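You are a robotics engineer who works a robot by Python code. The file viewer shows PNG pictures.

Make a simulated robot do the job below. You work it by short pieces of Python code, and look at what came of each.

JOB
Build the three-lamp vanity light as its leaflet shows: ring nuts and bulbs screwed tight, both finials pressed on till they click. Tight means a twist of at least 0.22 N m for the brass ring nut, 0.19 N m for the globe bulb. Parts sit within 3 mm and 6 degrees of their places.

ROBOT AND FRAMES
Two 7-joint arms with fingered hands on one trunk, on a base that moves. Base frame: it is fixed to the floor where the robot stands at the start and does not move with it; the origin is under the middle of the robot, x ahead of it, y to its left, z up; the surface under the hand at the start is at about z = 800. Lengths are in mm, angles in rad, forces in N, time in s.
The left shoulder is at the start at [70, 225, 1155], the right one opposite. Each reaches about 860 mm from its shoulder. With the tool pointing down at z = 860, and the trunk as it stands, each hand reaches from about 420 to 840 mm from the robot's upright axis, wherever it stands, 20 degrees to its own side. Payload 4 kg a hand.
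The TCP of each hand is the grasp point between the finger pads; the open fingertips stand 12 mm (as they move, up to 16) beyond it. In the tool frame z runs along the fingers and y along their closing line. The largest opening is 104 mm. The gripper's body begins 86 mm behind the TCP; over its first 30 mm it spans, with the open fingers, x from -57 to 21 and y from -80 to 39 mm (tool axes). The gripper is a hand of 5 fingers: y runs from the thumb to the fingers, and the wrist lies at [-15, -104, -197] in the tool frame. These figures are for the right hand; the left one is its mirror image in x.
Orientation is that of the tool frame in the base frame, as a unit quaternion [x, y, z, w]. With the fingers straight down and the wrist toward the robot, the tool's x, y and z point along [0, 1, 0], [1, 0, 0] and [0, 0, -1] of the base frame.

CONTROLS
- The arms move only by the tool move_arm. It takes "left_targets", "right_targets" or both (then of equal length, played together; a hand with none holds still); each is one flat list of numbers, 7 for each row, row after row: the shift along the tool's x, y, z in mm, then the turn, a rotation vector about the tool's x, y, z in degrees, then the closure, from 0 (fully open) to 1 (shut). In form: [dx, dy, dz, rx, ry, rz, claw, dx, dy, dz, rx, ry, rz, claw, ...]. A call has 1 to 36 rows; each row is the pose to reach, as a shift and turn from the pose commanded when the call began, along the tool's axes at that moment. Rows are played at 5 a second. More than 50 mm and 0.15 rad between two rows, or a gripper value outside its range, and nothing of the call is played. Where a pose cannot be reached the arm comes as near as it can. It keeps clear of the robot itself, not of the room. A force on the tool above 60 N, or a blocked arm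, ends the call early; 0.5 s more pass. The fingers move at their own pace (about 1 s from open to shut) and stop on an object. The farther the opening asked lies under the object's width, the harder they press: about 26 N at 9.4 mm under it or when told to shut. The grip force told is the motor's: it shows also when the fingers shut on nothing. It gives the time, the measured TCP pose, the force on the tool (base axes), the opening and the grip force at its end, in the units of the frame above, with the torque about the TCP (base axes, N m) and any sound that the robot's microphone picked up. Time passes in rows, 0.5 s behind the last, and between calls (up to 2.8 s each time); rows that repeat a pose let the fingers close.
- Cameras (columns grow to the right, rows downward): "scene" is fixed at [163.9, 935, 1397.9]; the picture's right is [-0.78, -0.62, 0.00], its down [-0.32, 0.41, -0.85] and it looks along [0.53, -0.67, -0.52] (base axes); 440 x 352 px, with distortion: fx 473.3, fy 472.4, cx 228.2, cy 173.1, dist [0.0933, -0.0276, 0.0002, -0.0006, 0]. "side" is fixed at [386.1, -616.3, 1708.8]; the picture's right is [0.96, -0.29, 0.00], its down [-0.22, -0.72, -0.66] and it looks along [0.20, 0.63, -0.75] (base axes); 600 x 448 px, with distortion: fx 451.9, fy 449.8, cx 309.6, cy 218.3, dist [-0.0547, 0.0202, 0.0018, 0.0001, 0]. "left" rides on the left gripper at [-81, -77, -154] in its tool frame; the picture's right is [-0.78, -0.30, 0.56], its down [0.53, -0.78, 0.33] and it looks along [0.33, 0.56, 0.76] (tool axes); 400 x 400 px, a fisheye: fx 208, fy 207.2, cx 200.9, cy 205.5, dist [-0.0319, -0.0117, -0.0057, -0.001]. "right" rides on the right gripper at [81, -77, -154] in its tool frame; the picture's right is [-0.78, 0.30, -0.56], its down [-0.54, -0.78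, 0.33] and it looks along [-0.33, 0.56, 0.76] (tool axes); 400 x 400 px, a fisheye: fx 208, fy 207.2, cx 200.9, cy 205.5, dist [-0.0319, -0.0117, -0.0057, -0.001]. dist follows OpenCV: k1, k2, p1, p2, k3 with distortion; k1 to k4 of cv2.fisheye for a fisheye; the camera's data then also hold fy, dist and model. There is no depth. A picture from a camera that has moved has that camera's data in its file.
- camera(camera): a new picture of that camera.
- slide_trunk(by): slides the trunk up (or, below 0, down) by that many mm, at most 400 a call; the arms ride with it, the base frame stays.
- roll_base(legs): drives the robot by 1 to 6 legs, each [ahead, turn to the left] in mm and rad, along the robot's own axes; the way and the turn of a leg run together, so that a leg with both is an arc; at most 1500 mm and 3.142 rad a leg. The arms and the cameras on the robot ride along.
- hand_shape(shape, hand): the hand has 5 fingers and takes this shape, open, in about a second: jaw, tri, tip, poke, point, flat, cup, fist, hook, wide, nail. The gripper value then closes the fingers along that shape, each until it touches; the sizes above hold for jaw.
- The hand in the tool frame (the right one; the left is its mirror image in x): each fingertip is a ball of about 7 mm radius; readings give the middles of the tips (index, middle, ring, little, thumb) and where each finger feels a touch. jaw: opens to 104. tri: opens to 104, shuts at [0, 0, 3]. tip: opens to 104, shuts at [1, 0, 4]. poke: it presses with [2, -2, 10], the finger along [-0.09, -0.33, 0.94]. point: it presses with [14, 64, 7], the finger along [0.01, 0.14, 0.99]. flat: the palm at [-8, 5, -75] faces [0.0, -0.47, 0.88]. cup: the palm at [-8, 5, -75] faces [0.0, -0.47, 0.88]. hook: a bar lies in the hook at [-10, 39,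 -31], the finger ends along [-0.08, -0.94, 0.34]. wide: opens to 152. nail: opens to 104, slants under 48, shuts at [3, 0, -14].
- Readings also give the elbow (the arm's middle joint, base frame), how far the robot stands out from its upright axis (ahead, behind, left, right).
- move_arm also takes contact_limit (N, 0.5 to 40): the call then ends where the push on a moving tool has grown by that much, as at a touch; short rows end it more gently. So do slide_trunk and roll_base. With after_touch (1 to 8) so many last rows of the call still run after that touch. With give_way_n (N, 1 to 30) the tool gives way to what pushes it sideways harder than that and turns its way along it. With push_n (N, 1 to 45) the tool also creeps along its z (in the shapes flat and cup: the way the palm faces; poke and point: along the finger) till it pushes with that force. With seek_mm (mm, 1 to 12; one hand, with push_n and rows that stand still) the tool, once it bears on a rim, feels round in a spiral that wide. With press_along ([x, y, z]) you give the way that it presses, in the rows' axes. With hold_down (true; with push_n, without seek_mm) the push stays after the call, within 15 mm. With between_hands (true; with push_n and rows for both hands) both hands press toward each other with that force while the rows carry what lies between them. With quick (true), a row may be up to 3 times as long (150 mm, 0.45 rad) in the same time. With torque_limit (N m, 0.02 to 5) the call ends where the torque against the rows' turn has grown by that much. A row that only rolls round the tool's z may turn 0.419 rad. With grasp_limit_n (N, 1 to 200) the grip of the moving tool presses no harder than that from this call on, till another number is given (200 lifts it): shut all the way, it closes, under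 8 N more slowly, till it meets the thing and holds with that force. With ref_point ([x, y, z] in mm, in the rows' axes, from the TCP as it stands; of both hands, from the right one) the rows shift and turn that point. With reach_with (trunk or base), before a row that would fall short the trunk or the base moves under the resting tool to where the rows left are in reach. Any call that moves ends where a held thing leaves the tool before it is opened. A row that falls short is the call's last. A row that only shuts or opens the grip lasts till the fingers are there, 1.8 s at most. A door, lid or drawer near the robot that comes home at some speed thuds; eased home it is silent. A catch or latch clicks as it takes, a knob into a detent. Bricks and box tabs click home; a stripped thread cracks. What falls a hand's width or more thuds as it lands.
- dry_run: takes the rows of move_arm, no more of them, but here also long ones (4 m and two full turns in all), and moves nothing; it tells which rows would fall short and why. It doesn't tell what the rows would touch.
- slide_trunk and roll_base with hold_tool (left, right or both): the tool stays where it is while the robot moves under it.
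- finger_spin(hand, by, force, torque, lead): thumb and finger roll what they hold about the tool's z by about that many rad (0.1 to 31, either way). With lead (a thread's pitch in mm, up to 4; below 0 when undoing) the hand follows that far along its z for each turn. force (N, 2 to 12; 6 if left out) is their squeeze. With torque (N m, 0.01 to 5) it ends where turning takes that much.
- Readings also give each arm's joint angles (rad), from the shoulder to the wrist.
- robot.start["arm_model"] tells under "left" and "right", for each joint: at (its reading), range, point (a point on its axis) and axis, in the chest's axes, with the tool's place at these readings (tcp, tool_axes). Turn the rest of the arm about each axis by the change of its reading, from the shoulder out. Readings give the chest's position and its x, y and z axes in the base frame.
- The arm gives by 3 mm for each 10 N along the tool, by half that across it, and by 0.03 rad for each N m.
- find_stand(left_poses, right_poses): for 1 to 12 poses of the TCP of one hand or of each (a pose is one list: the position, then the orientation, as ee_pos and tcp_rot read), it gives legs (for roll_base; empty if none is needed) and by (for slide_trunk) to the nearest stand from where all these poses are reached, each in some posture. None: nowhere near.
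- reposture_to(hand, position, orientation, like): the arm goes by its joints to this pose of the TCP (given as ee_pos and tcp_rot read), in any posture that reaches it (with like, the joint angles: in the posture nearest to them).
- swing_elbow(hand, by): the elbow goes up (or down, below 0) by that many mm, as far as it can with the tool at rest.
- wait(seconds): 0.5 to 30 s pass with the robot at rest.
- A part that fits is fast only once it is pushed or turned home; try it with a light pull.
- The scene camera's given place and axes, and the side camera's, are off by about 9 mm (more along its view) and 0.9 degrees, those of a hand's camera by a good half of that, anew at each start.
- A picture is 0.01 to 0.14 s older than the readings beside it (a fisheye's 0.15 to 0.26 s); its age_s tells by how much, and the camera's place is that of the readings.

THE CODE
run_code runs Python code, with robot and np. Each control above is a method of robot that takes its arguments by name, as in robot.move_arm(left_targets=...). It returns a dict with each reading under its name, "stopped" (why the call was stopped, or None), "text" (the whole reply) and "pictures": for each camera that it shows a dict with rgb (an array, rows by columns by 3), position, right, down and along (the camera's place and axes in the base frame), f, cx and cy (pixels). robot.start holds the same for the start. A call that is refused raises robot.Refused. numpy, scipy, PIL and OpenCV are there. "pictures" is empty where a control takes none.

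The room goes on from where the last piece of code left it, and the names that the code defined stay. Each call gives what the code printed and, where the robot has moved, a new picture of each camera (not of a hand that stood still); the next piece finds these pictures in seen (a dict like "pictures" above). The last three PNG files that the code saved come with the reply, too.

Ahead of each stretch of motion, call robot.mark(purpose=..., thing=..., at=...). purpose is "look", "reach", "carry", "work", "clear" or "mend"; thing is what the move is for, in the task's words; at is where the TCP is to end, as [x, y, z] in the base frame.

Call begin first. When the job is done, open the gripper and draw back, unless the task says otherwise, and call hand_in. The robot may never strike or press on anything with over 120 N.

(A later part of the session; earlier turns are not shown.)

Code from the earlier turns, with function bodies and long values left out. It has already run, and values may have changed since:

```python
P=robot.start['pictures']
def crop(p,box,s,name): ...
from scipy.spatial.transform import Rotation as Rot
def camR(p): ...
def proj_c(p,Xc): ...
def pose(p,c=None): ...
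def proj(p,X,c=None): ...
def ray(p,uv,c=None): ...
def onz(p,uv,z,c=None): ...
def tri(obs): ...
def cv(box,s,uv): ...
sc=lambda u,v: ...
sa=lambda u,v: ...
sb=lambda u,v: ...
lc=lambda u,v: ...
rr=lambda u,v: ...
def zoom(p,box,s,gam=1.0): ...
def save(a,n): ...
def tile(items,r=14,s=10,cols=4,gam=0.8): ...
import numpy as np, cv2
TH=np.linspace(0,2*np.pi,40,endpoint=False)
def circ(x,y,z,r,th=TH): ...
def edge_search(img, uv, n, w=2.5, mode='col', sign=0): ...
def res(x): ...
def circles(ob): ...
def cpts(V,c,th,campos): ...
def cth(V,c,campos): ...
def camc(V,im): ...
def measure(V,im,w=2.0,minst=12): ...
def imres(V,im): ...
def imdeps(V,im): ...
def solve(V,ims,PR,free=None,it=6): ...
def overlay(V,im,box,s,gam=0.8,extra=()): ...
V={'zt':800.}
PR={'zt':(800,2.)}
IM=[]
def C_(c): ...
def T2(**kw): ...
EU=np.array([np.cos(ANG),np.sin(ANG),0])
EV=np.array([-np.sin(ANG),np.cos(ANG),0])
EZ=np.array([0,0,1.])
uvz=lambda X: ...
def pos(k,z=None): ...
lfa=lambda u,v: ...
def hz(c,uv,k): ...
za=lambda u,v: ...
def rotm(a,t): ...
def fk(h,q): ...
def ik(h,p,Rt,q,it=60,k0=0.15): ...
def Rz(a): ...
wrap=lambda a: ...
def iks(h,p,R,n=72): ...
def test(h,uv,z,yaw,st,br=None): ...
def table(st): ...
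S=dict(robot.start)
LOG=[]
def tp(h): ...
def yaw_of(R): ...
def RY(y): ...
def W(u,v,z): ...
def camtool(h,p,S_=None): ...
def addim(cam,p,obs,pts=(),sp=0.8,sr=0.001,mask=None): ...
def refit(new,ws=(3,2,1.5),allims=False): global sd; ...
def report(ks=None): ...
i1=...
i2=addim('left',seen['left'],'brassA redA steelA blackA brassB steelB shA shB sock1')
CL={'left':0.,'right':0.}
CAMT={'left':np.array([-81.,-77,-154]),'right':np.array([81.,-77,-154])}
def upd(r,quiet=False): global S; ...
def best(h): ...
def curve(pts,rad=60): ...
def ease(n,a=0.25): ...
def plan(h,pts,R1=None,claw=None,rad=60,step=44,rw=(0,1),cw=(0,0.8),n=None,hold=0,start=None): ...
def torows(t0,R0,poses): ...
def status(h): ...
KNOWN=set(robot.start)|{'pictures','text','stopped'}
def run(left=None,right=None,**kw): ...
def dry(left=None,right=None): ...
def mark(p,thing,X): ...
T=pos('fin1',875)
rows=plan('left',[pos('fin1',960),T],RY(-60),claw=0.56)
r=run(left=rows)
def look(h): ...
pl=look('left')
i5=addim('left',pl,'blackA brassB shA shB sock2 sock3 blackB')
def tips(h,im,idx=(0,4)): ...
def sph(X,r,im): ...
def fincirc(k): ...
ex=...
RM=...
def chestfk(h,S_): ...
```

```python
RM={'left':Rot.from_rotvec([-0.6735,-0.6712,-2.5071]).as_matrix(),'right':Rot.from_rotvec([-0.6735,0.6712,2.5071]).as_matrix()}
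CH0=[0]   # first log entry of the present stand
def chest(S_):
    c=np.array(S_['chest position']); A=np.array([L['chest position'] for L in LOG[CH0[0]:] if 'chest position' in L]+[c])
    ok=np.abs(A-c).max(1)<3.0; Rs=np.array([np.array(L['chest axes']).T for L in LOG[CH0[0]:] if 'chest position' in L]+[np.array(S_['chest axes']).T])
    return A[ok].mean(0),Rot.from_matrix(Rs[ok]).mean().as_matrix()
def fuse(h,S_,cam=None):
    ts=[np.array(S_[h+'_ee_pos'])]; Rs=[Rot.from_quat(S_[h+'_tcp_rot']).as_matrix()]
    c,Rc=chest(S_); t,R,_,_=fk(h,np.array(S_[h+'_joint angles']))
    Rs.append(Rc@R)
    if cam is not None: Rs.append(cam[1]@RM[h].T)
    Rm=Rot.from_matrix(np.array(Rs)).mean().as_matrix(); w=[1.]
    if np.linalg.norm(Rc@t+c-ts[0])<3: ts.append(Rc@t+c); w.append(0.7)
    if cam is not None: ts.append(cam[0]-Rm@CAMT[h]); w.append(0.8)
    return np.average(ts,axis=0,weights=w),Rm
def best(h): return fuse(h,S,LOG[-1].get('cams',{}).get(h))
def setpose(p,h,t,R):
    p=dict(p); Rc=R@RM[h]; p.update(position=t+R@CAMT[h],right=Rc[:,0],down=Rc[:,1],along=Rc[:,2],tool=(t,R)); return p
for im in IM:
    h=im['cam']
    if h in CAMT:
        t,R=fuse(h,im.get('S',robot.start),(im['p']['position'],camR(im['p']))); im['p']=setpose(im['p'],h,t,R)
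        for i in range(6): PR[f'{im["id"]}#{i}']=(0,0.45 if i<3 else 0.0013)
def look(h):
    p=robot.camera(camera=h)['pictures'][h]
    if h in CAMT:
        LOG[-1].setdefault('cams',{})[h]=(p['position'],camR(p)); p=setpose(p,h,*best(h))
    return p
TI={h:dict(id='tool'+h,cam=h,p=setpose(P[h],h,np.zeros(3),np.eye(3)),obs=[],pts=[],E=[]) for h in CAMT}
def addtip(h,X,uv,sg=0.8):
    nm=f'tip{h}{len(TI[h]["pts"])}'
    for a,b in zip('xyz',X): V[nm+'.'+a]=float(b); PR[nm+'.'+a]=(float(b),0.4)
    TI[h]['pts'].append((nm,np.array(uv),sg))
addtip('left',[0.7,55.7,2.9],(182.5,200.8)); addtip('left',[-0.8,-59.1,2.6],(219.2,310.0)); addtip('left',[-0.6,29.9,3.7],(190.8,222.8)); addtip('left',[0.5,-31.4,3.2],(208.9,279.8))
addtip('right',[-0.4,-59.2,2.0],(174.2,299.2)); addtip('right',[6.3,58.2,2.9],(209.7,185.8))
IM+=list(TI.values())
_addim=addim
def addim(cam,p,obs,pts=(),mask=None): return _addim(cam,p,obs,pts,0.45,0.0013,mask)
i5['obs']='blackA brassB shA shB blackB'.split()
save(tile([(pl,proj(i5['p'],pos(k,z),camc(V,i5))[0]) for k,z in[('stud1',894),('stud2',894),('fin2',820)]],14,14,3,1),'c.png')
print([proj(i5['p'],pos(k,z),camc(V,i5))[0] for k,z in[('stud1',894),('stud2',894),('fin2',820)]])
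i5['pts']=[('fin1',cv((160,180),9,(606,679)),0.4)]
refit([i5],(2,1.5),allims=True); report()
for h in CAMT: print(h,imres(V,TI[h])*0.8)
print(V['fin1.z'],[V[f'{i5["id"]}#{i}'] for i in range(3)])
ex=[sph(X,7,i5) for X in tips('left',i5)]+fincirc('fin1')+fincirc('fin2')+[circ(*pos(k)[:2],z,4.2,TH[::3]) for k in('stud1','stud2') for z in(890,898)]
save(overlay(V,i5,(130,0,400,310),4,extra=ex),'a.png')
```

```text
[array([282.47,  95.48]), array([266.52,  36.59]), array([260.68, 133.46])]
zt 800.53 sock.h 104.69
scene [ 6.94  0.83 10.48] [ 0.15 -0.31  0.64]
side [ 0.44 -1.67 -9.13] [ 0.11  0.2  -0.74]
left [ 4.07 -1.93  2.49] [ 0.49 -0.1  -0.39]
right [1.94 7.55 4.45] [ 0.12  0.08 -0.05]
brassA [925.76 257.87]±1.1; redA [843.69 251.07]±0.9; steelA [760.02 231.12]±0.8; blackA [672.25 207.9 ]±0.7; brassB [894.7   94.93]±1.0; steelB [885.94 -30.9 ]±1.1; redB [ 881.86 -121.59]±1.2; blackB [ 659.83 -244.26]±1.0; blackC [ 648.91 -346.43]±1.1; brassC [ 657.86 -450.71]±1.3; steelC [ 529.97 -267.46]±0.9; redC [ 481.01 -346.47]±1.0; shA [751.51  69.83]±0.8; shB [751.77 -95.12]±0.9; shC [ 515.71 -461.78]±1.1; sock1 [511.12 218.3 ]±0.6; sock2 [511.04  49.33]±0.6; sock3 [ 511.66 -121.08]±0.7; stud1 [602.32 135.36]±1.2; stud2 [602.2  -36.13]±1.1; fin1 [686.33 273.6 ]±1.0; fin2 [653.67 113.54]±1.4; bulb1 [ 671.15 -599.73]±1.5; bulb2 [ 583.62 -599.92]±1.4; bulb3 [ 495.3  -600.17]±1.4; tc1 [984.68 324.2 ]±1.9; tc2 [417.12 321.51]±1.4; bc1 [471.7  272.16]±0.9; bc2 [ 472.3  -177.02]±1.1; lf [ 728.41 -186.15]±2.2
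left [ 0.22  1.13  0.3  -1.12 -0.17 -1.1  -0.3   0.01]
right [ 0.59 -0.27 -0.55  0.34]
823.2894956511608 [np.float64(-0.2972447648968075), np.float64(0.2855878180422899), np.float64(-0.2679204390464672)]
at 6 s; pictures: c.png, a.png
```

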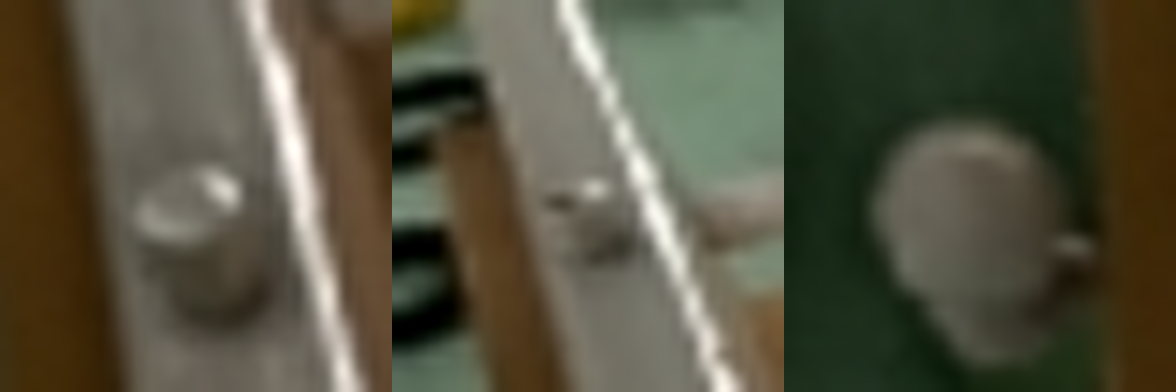

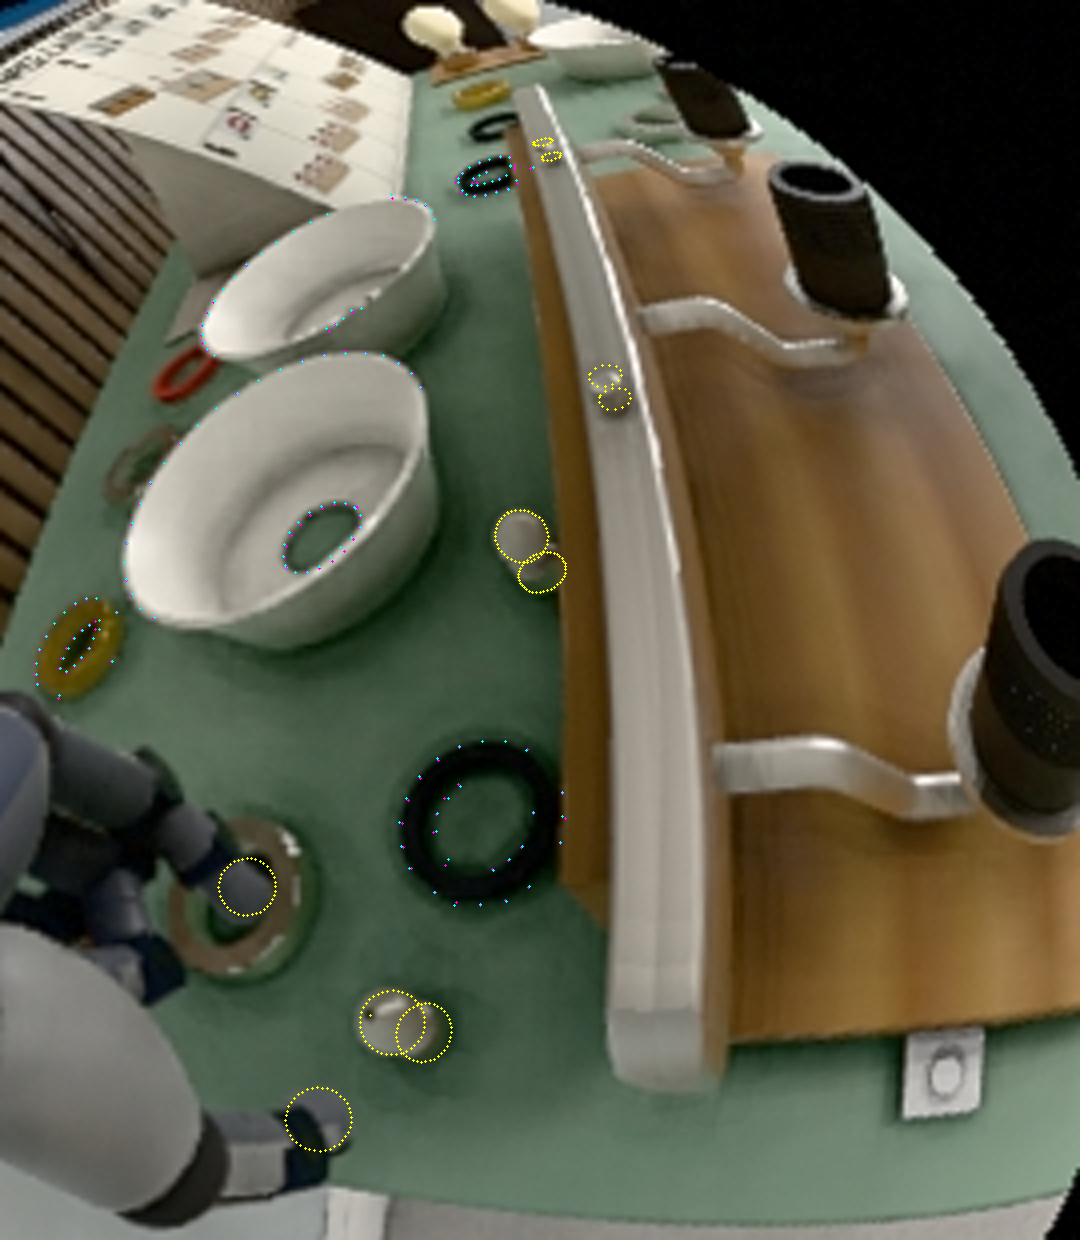

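```python
i5['pts']+=[('stud1',np.array([268+190/14-0.5,81+208/14-0.5]),0.4),('stud2',np.array([253+(580-392)/14-0.5,23+197/14-0.5]),0.6),('fin2',np.array([247+(966-784)/14-0.5,119+208/14-0.5]),0.5)]
refit([i5],(1.5,)); print([ (k,uvz(pos(k))) for k in('fin1','fin2','stud1','stud2')])
def closing(rows,c,n=1): 
    e=rows[-1].copy(); e[6]=c; return np.vstack([rows]+[e]*n)
T=pos('fin1',816.5)
rows=closing(plan('left',[T],RY(-60),claw=0.66,step=20,hold=1),1.0,2)
mark('reach','finial',T); r=run(left=rows,grasp_limit_n=22); pl=look('left')
save(zoom(pl,(150,190,270,310),9,0.7),'a.png')
```

```text
[('fin1', array([686.41, 273.5 , 823.21])), ('fin2', array([653.74, 113.63, 822.95])), ('stud1', array([602.75, 135.27, 895.34])), ('stud2', array([602.31, -36.18, 894.46]))]
left uvz [686.91 273.83 817.32] yaw -59.6 tilt [0.18 0.29] F [-0.5  0.8  2. ] T [ 0.03 -0.03  0.01] open 12.3 grip 21.9
   tips [-1.6  9.1  3.1] [  8.2  -4.  -50.9] [  0.  -11.8   1.6] q [ 0.35  1.   -0.29  1.59  1.47 -1.21 -0.78] elbow [349.29 451.54 991.5 ]
   left_mean force : [0.08, -0.01, 0.28]
   left_touch : [[-1.2, 6.1, 2.5], None, None, None, [-0.9, -9.5, 1.3]]
   right_mean force : [-0.02, -0.22, -0.07]
   left joints allow a turn about the tool's z of : [2.443, -2.094]
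at 9 s; pictures: scene, left, side, a.png
```

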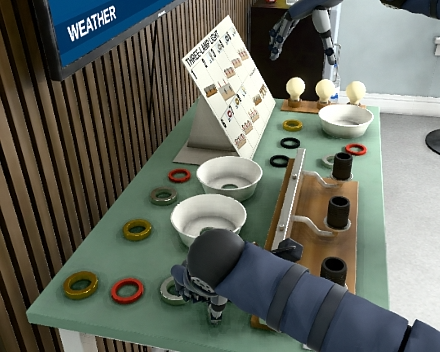

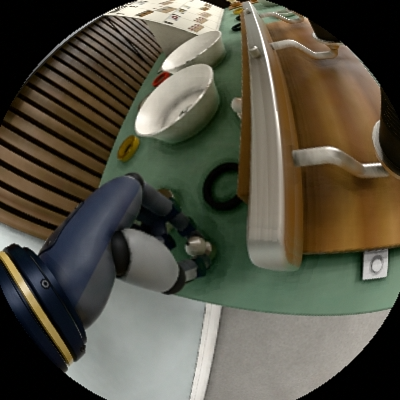

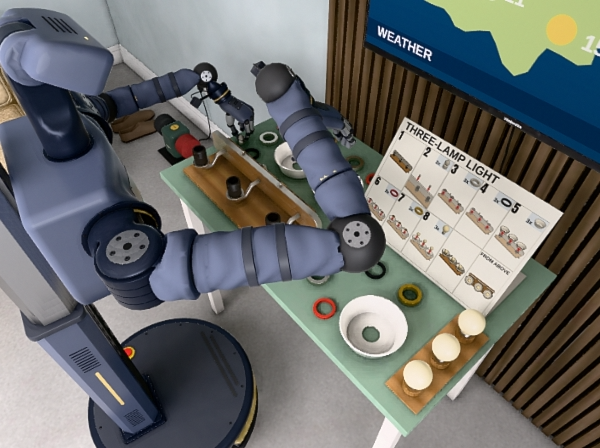

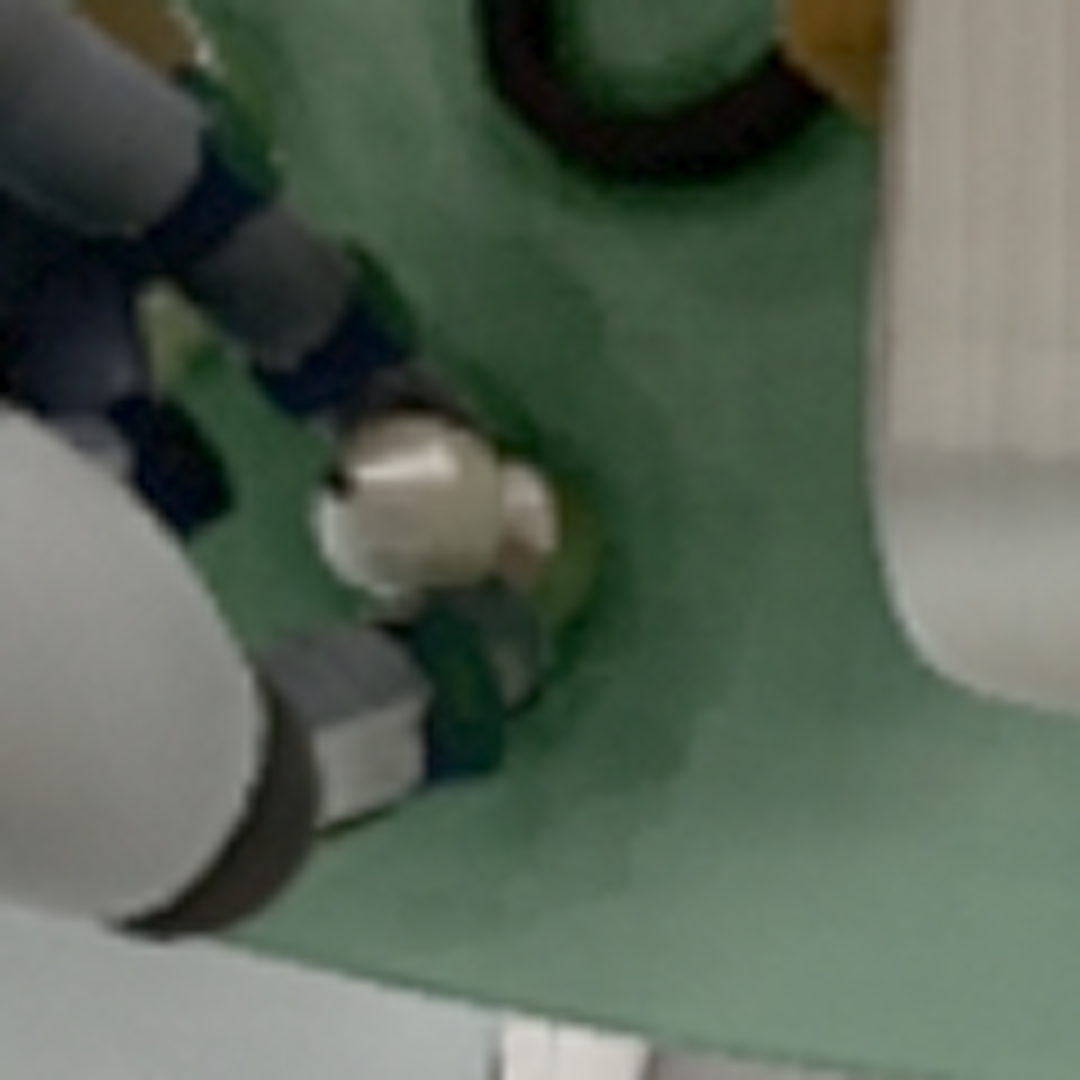

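```python
t,R=best('left'); off=np.array([-0.8,-1.4,0]); R1=RY(-60)
T=pos('stud1',921)-R1@off
rows=plan('left',[np.r_[t[:2],945],np.r_[T[:2],945],T],R1,rad=50,step=36,hold=0); dry(left=rows)
mark('carry','finial',T); r=run(left=rows); pl=look('left')
i6=addim('left',pl,'sock2 shB')
def held(h,X,im=None):
    t,R=best(h); return np.atleast_2d(X)@R.T+t
def fin_held(h,o,zb,im): return [held(h,circ(o[0],o[1],zb,9)),sph(held(h,[o[0],o[1],zb-22.5])[0],9.3,im),held(h,[o[0],o[1],zb-33.5])]
ex=fin_held('left',off,17,i6)+[circ(*pos(k)[:2],z,4.2,TH[::3]) for k in('stud1','stud2') for z in(887.5,895.3)]
save(overlay(V,i6,(160,200,260,290),11,extra=ex),'a.png'); save(zoom(pl,(160,200,260,290),11,0.7),'b.png')
ps=look('scene'); save(zoom(ps,(240,170,330,260),11,0.8),'c.png')
```

```text
DRY every row is in reach
left fingertips at the last pose, as now bent (base frame): [[504.0, 363.0, 917.0], [498.0, 378.0, 971.0], [506.0, 394.0, 980.0], [512.0, 403.0, 985.0], [487.0, 376.0, 918.0]]
left uvz [604.16 134.76 918.64] yaw -60.1 tilt [-0.16  0.08] F [-0.4 -0.8  0.5] T [0.03 0.02 0.02] open 11.2 grip 22.1
   tips [-1.   9.5  3.3] [  8.7  -3.  -58. ] [  0.  -11.8   1.6] q [ 0.5   0.99 -0.39  2.15  1.31 -1.35 -0.14] elbow [370.6  445.31 998.2 ]
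   left_touch : [[-0.8, 7.6, 1.5], None, None, None, [-1.4, -9.3, 1.3]]
   left joints allow a turn about the tool's z of : [3.142, -2.618]
at 11 s; pictures: scene, left, side, a.png, b.png, c.png
```

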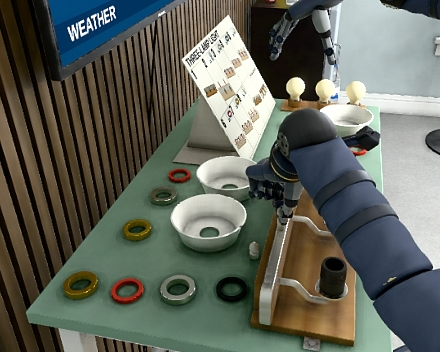

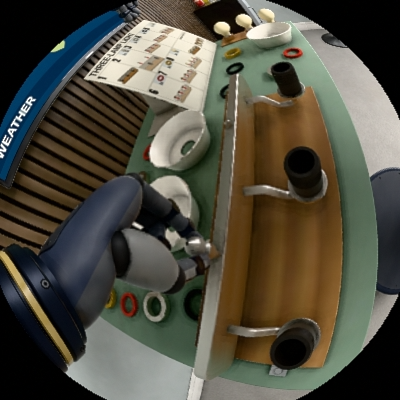

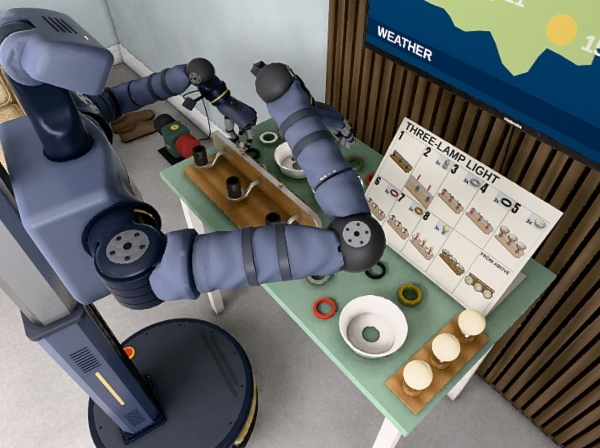

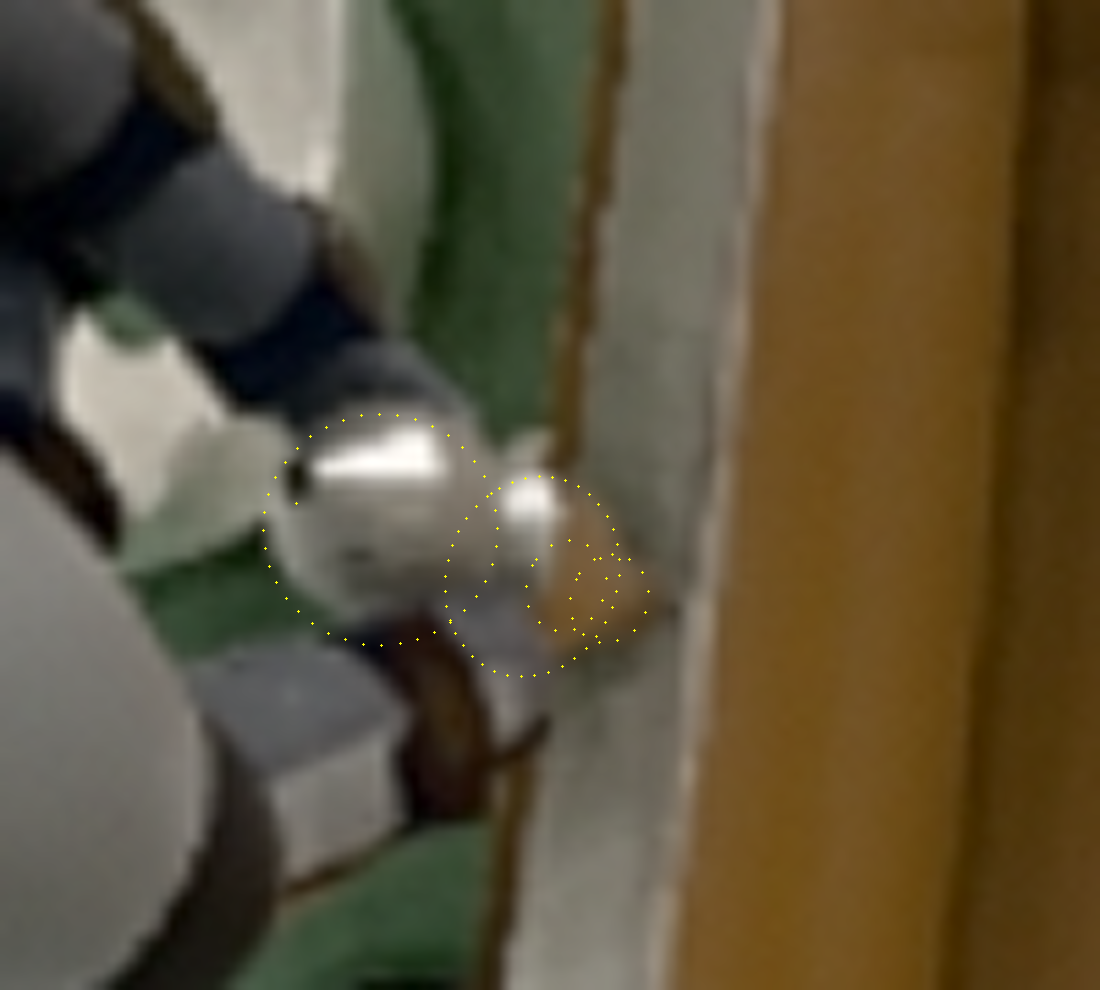

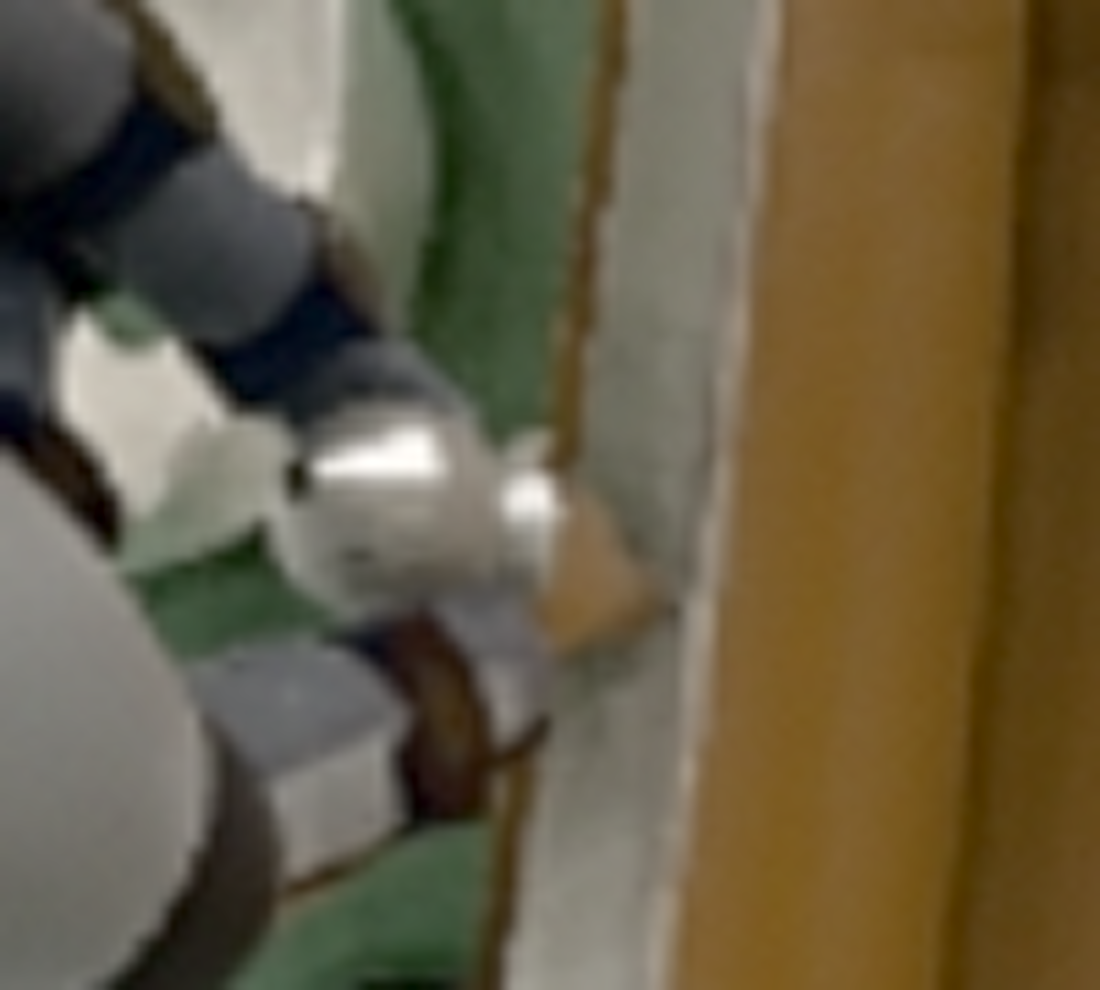

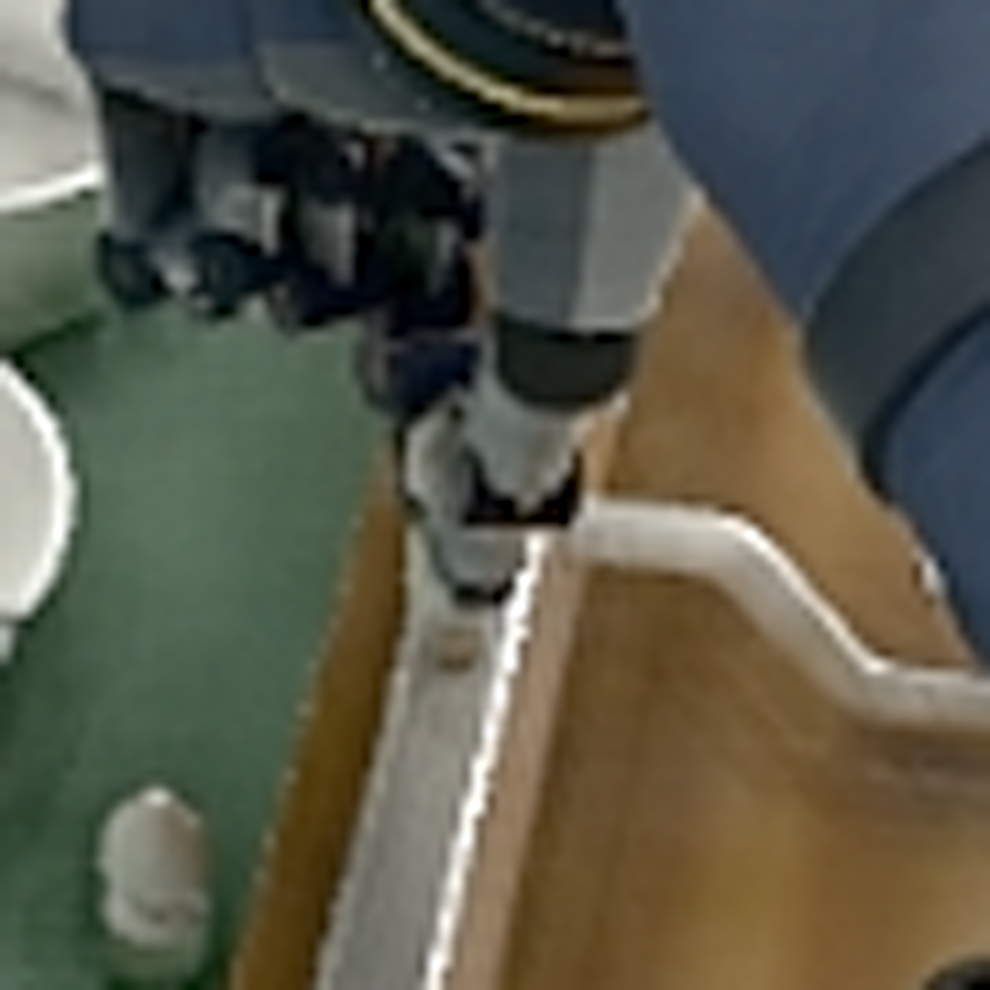

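```python
i6['obs']='sock1 sock2 sock3 shB steelA redA blackC redC'.split()
refit([i6],(3,2,1.5)); report(['sock1','sock2','sock3','stud1','stud2']); print([V[f'{i6["id"]}#{i}'] for i in range(3)])
def tool_onz(h,uv,z): return onz(TI[h]['p'],uv,z,C_(h))
zb=lambda u,v:cv((160,200),11,(u,v))
print('tip',tool_onz('left',zb(297,478),-16.6),'ball',tool_onz('left',zb(387,517),-5.6))
print('tip at grasp',tool_onz('left',cv((150,190),9,(343,485)),-16.6))
print('tip on table (hover pic)',uvz(onz(i5['p'],cv((160,180),9,(561,662)),V['zt']+33.5,camc(V,i5))[0]),uvz(pos('fin1')))
def bar(z,us): return [np.array([W(u,v,z) for v in np.arange(-160,280,6)]) for u in us]
ex=fin_held('left',off,17,i6)+[circ(*pos(k)[:2],z,4.2,TH[::3]) for k in('stud1','stud2') for z in(887.5,895.3)]+bar(887.5,(594.5,610.5))
save(overlay(V,i6,(160,40,340,390),4,extra=ex),'a.png'); save(overlay(V,i5,(220,10,340,290),5,extra=ex[3:]),'b.png'); save(overlay(V,IM[0],(240,140,330,330),7,extra=ex[3:]),'c.png')
```

```text
zt 799.57 sock.h 105.14
scene [ 6.85  1.65 10.14] [ 0.18 -0.32  0.67]
side [  1.96  -2.28 -11.38] [ 0.04  0.18 -0.69]
left [ 4.22 -2.8   2.06] [ 0.45 -0.16 -0.35]
right [2.06 7.61 4.95] [ 0.11  0.14 -0.05]
sock1 [511.62 219.22]±0.6; sock2 [511.53  48.57]±0.6; sock3 [ 512.09 -121.56]±0.7; stud1 [602.78 134.68]±1.0; stud2 [602.58 -36.8 ]±1.0
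[np.float64(-0.1850091195786114), np.float64(-0.563823637295229), np.float64(-0.9234536245937447)]
tip [[ -1.72   0.91 -16.6 ]] ball [[-1.93 -0.25 -5.6 ]]
tip at grasp [[ -2.64   0.   -16.6 ]]
tip on table (hover pic) [687.36 273.02 833.07] [686.87 273.33 822.3 ]
at 11 s; pictures: a.png, b.png, c.png
```

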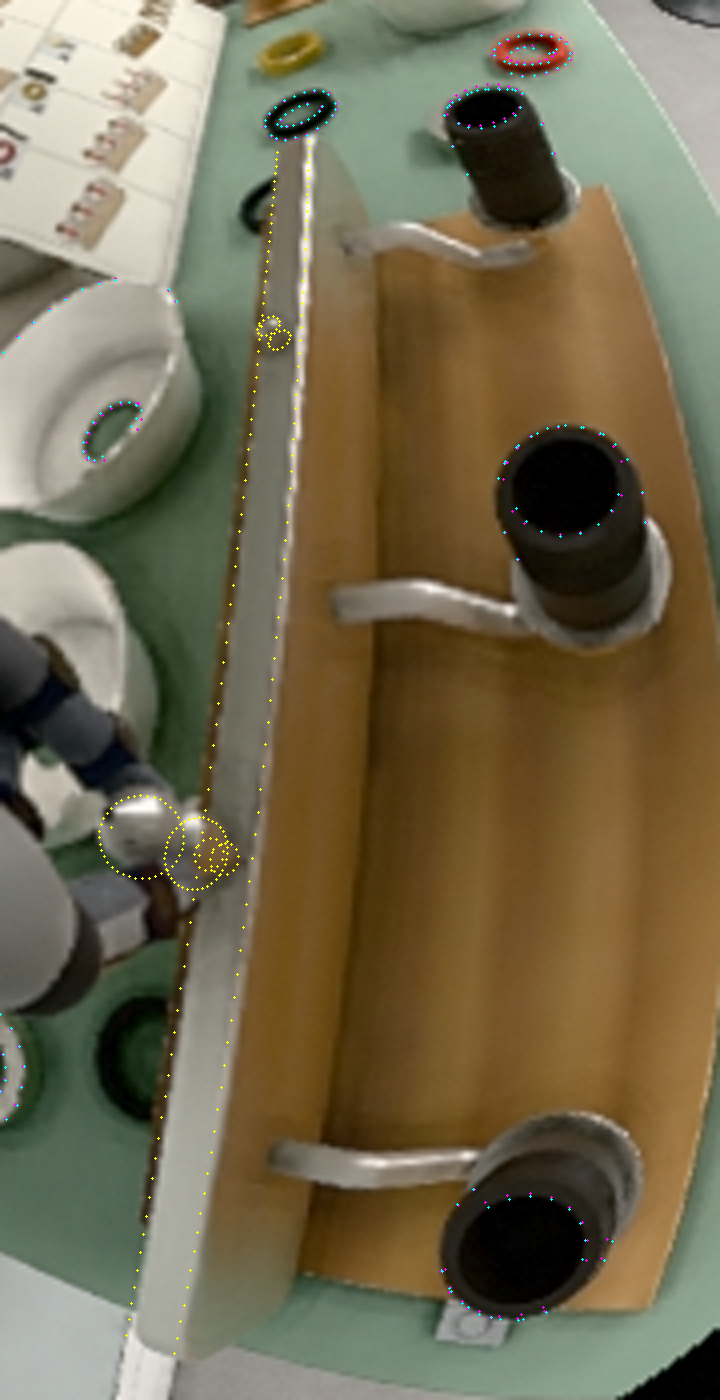

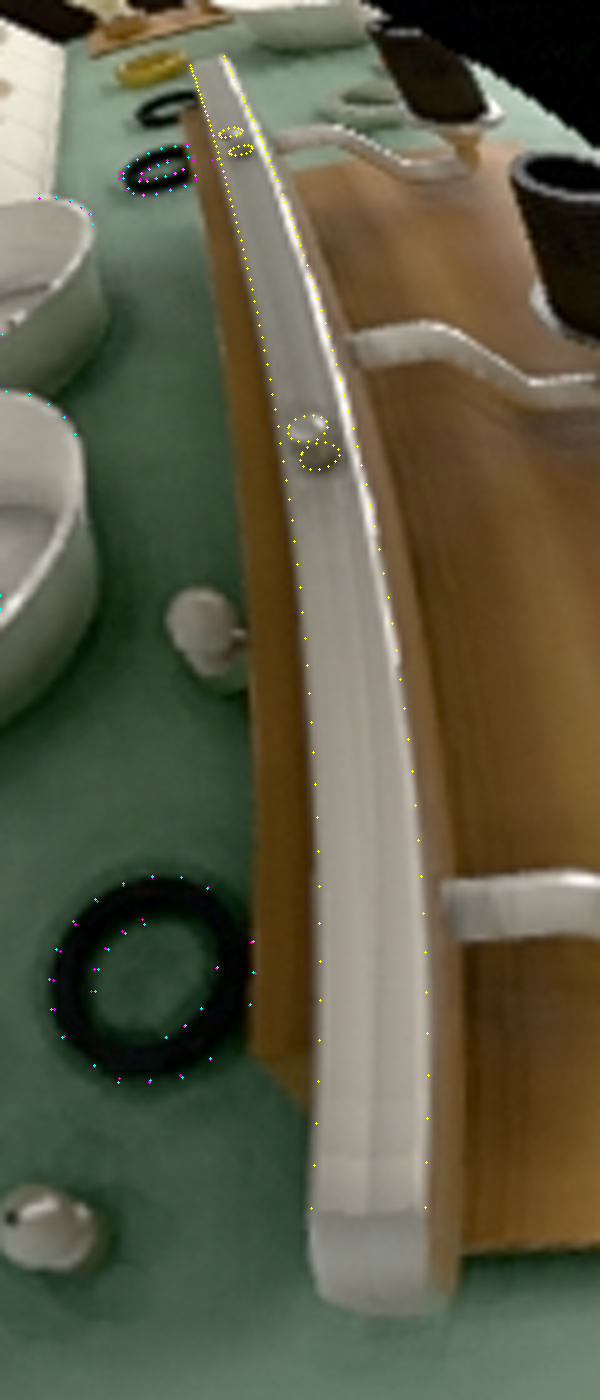

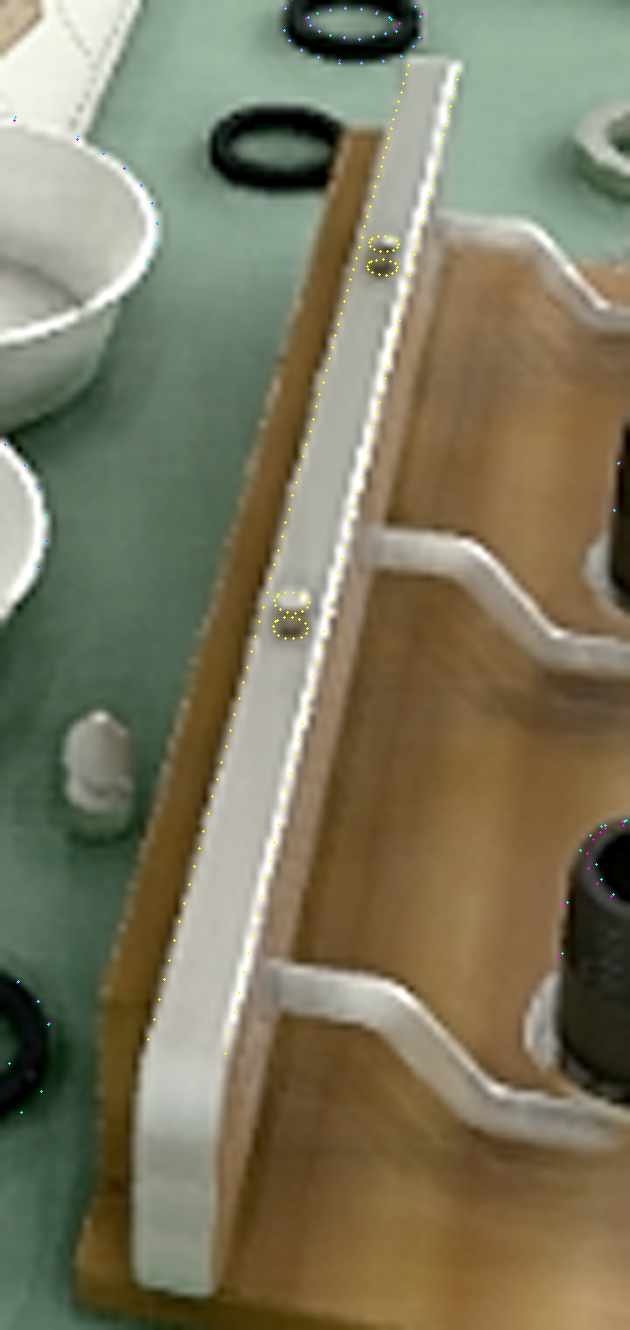

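```python
def align(R,a):
    # turn R least so that tool vector a points straight down
    a=R@(np.array(a,float)/np.linalg.norm(a)); ax=np.cross(a,-EZ); s=np.linalg.norm(ax)
    return R if s<1e-9 else rotm(ax/s,np.arcsin(s))@R
a=np.array([0.02,-0.07,1]); a/=np.linalg.norm(a); fb=np.array([-0.8,-2.1,16.9])
R1=align(RY(-60),a); T=pos('stud1',897)-R1@fb
mark('carry','finial',T); r=run(left=plan('left',[T],R1,n=3)); pl=look('left'); t,R=best('left'); print('bottom',uvz(t+R@fb),uvz(pos('stud1')))
def still(h,n,c=None): return np.array([[0,0,0,0,0,0,CL[h] if c is None else c]]*n,float)
mark('work','finial',T-[0,0,9]); r=run(left=still('left',6),push_n=22,seek_mm=4,press_along=[float(x) for x in a]); print(r['text'][-600:])
pl=look('left'); t,R=best('left'); print('bottom',uvz(t+R@fb))
save(zoom(pl,(160,200,260,290),11,0.7),'b.png')
```

```text
left uvz [605.09 134.98 914.94] yaw -60.0 tilt [ 1.01 -4.12] F [-0.6  0.7  1.2] T [ 0.03 -0.01  0.02] open 10.9 grip 22.1
   tips [-1.   9.5  3.3] [  8.7  -3.  -58. ] [ -0.8 -12.1   2.1] q [ 0.41  1.01 -0.33  2.14  1.35 -1.25 -0.2 ] elbow [353.69 450.12 995.4 ]
   left_touch : [[-1.2, 7.6, 1.7], None, None, None, [-1.4, -8.2, 1.8]]
   left joints allow a turn about the tool's z of : [3.142, -1.396]
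bottom [603.23 135.25 898.1 ] [602.78 134.68 894.87]
STOPPED: stopped in row 6 (left hand): it sank and bears again, or is held from two sides; the commanded pose is now the measured one
left uvz [605.55 135.8  905.26] yaw -60.4 tilt [ 0.98 -2.88] F [-1.8 -1.4  2.7] T [ 0.04 -0.02  0.  ] open 11.6 grip 21.9
   tips [-2.1  9.4  2.8] [  8.7  -3.  -58. ] [ -0.8 -12.1   2.1] q [ 0.41  1.   -0.35  2.13  1.33 -1.25 -0.2 ] elbow [353.67 448.6  993.  ]
   left_mean force : [-2.27, 1.95, 7.49]
   left_touch : [[-2.0, 7.4, 1.8], None, None, None, [-1.9, -8.8, 0.8]]
   right_mean force : [0.06, 0.04, -0.07]
   left joints allow a turn about the tool's z of : [3.142, -1.396]
   the left tool went since the first touch : [0.1, 0.7, -9.1]
   heard : snap
   stopped in row 6 (left hand) : it sank and bears again, or is held from two sides; the commanded pose is now the measured one
623, 0.525, -1.18, 1.997, -2.016, 1.826, -1.831]
right_elbow: [576.3, -231.5, 1179.1]
left joints allow a turn about the tool's z of: [3.142, -1.396]
the left tool went since the first touch: [0.1, 0.7, -9.1]
trunk travel left (down, up): [-650.0, 290.0]
robot x, y, heading: [127.2, 33.9, 0.283]
stands out: [578.0, 270.0, 581.0, 447.0]
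chest position: [124.5, 31.1, 1154.6]
chest axes: [[0.9614, 0.2751, 0.0006], [-0.2751, 0.9614, 0.0], [-0.0006, -0.0002, 1.0]]
heard: snap
stopped in row 6 (left hand): it sank and bears again, or is held from two sides; the commanded pose is now the measured one
bottom [604.3  136.33 888.56]
at 15 s; pictures: scene, left, side, b.png
```

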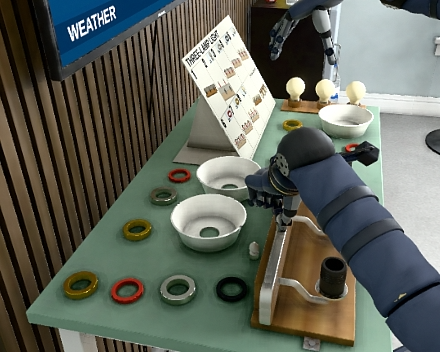

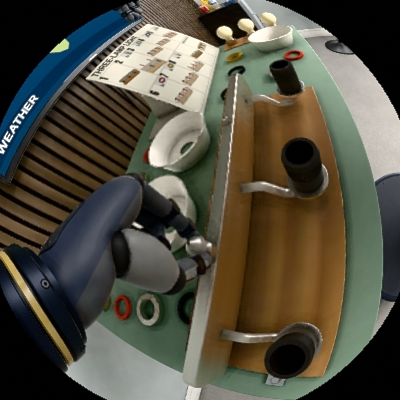

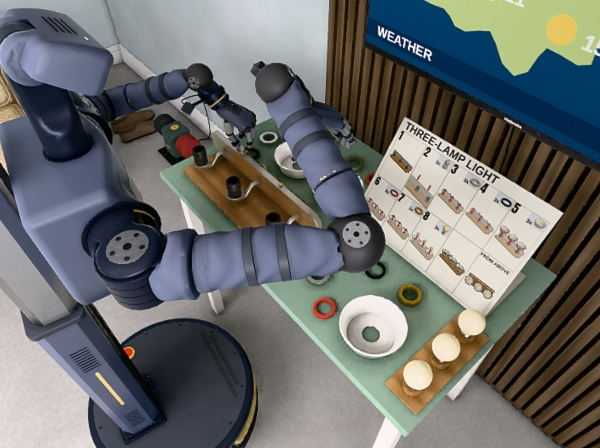

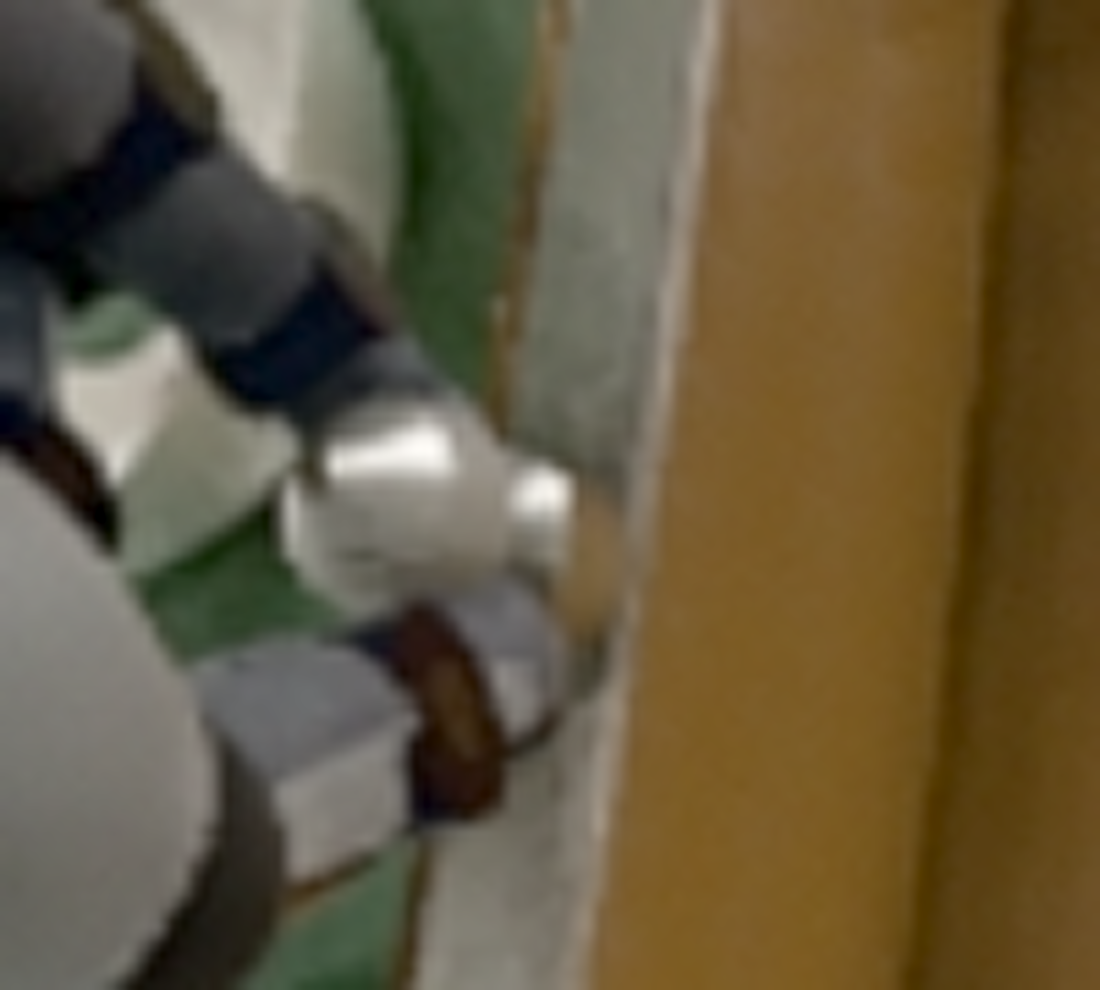

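```python
mark('work','finial',best('left')[0]+[0,0,2])
t,R=best('left'); rows=torows(t,R,[(t+[0,0,dz],R,1.0) for dz in(1.1,2.2,2.2,2.2)]); r=run(left=rows)
X,rs=tri([(i5['p'],cv((220,10),5,(252,1052)),camc(V,i5)),(P['scene'],cv((240,140),7,(105,998)),C_('scene'))]); print('wood corner',uvz(X),rs)
X,rs=tri([(i5['p'],cv((220,10),5,(181,112)),camc(V,i5)),(P['scene'],cv((240,140),7,(342,132)),C_('scene'))]); print('wood corner',uvz(X),rs)
```

```text
left uvz [605.58 135.82 905.45] yaw -60.3 tilt [ 0.83 -2.73] F [-1.4 -0.8 -1.5] T [ 0.   -0.03  0.01] open 11.5 grip 21.7
   tips [-2.1  9.4  2.8] [  8.7  -3.  -58. ] [ -0.8 -12.1   2.1] q [ 0.41  1.   -0.35  2.13  1.33 -1.25 -0.2 ] elbow [355.46 448.68 992.1 ]
   left_mean force : [-1.96, -2.2, -1.91]
   left_touch : [[-2.1, 7.0, 1.9], None, None, None, [-1.5, -9.1, 0.8]]
   right_mean force : [0.08, 0.16, 0.2]
   left joints allow a turn about the tool's z of : [3.142, -1.396]
wood corner [625.56 249.54 869.01] [array([0.53, 0.1 ]), array([-0.26, -0.15])]
wood corner [ 626.38 -142.07  870.72] [array([-0.7 ,  0.19]), array([0.74, 0.07])]
at 16 s; pictures: scene, side
```

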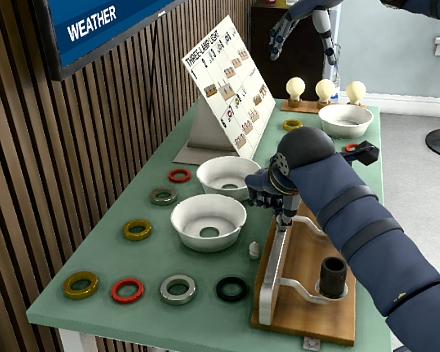

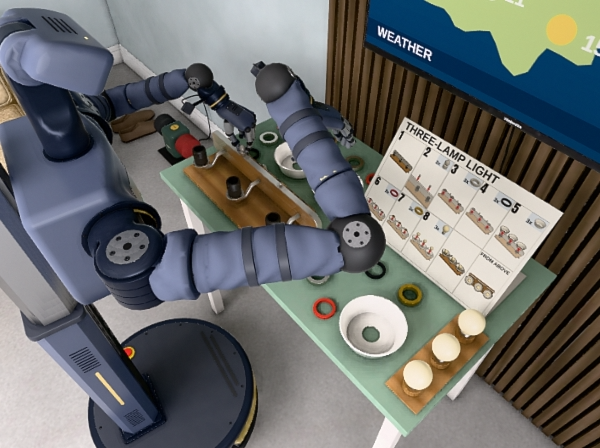

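```python
def opening(rows,c,n=1): return np.vstack([[0,0,0,0,0,0,c]]*n+[rows])
t,R=best('left'); T=pos('fin2',862)
CL['left']=0.66
rows=opening(plan('left',[np.r_[t[:2],948],np.r_[T[:2],948],T],RY(-92),rad=22,step=26,rw=(0.2,0.65)),0.66,1); dry(left=rows)
mark('reach','second finial',T); r=run(left=rows); pl=look('left')
i7=addim('left',pl,'sock2 sock3 blackB shB'); refit([i7],(3,2,1.5)); report(['sock1','sock2','sock3','stud1','stud2','fin2'])
def finc(x,y,z0,im): return [circ(x,y,z0,9),sph([x,y,z0+22.5],9.3,im),np.array([[x,y,z0+33.5]])]
ex=finc(*pos('fin2')[:2],V['zt'],i7)+finc(*pos('stud1')[:2],888,i7)+[circ(*pos('stud2')[:2],z,4.2,TH[::3]) for z in(887.5,895.3)]
save(overlay(V,i7,(150,60,380,330),4,extra=ex),'a.png'); save(overlay(V,i7,(170,190,290,300),9,extra=ex),'b.png')
ps=look('scene'); save(zoom(ps,(190,160,310,280),9,0.8),'c.png')
```

```text
DRY every row is in reach
left fingertips at the last pose, as now bent (base frame): [[553.0, 361.0, 860.0], [558.0, 375.0, 921.0], [573.0, 384.0, 928.0], [584.0, 389.0, 934.0], [546.0, 381.0, 861.0]]
left uvz [655.01 113.93 861.87] yaw -92.0 tilt [-0.09  0.03] F [ 0.6 -1.1 -0.9] T [-0.02 -0.01 -0.01] open 36.2 grip 0.1
   tips [ 0.4 25.3  3.1] [  9.6  -4.1 -47.6] [ -0.4 -27.    3. ] q [ 0.68  0.76 -0.57  1.68  1.5  -1.49 -0.9 ] elbow [427.47 387.73 979.7 ]
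   left joints allow a turn about the tool's z of : [2.443, -2.094]
zt 798.7 sock.h 104.95
scene [6.57 2.78 9.9 ] [ 0.22 -0.33  0.71]
side [  2.58  -0.98 -12.23] [ 0.07  0.18 -0.7 ]
left [ 4.15 -2.82  2.2 ] [ 0.46 -0.16 -0.36]
right [2.35 7.75 5.43] [ 0.12  0.15 -0.04]
sock1 [512.13 219.34]±0.5; sock2 [511.89  48.17]±0.5; sock3 [ 512.42 -122.2 ]±0.6; stud1 [603.05 134.55]±0.9; stud2 [602.95 -37.26]±0.9; fin2 [654.6  112.74]±1.3
at 20 s; pictures: scene, left, side, a.png, b.png, c.png
```

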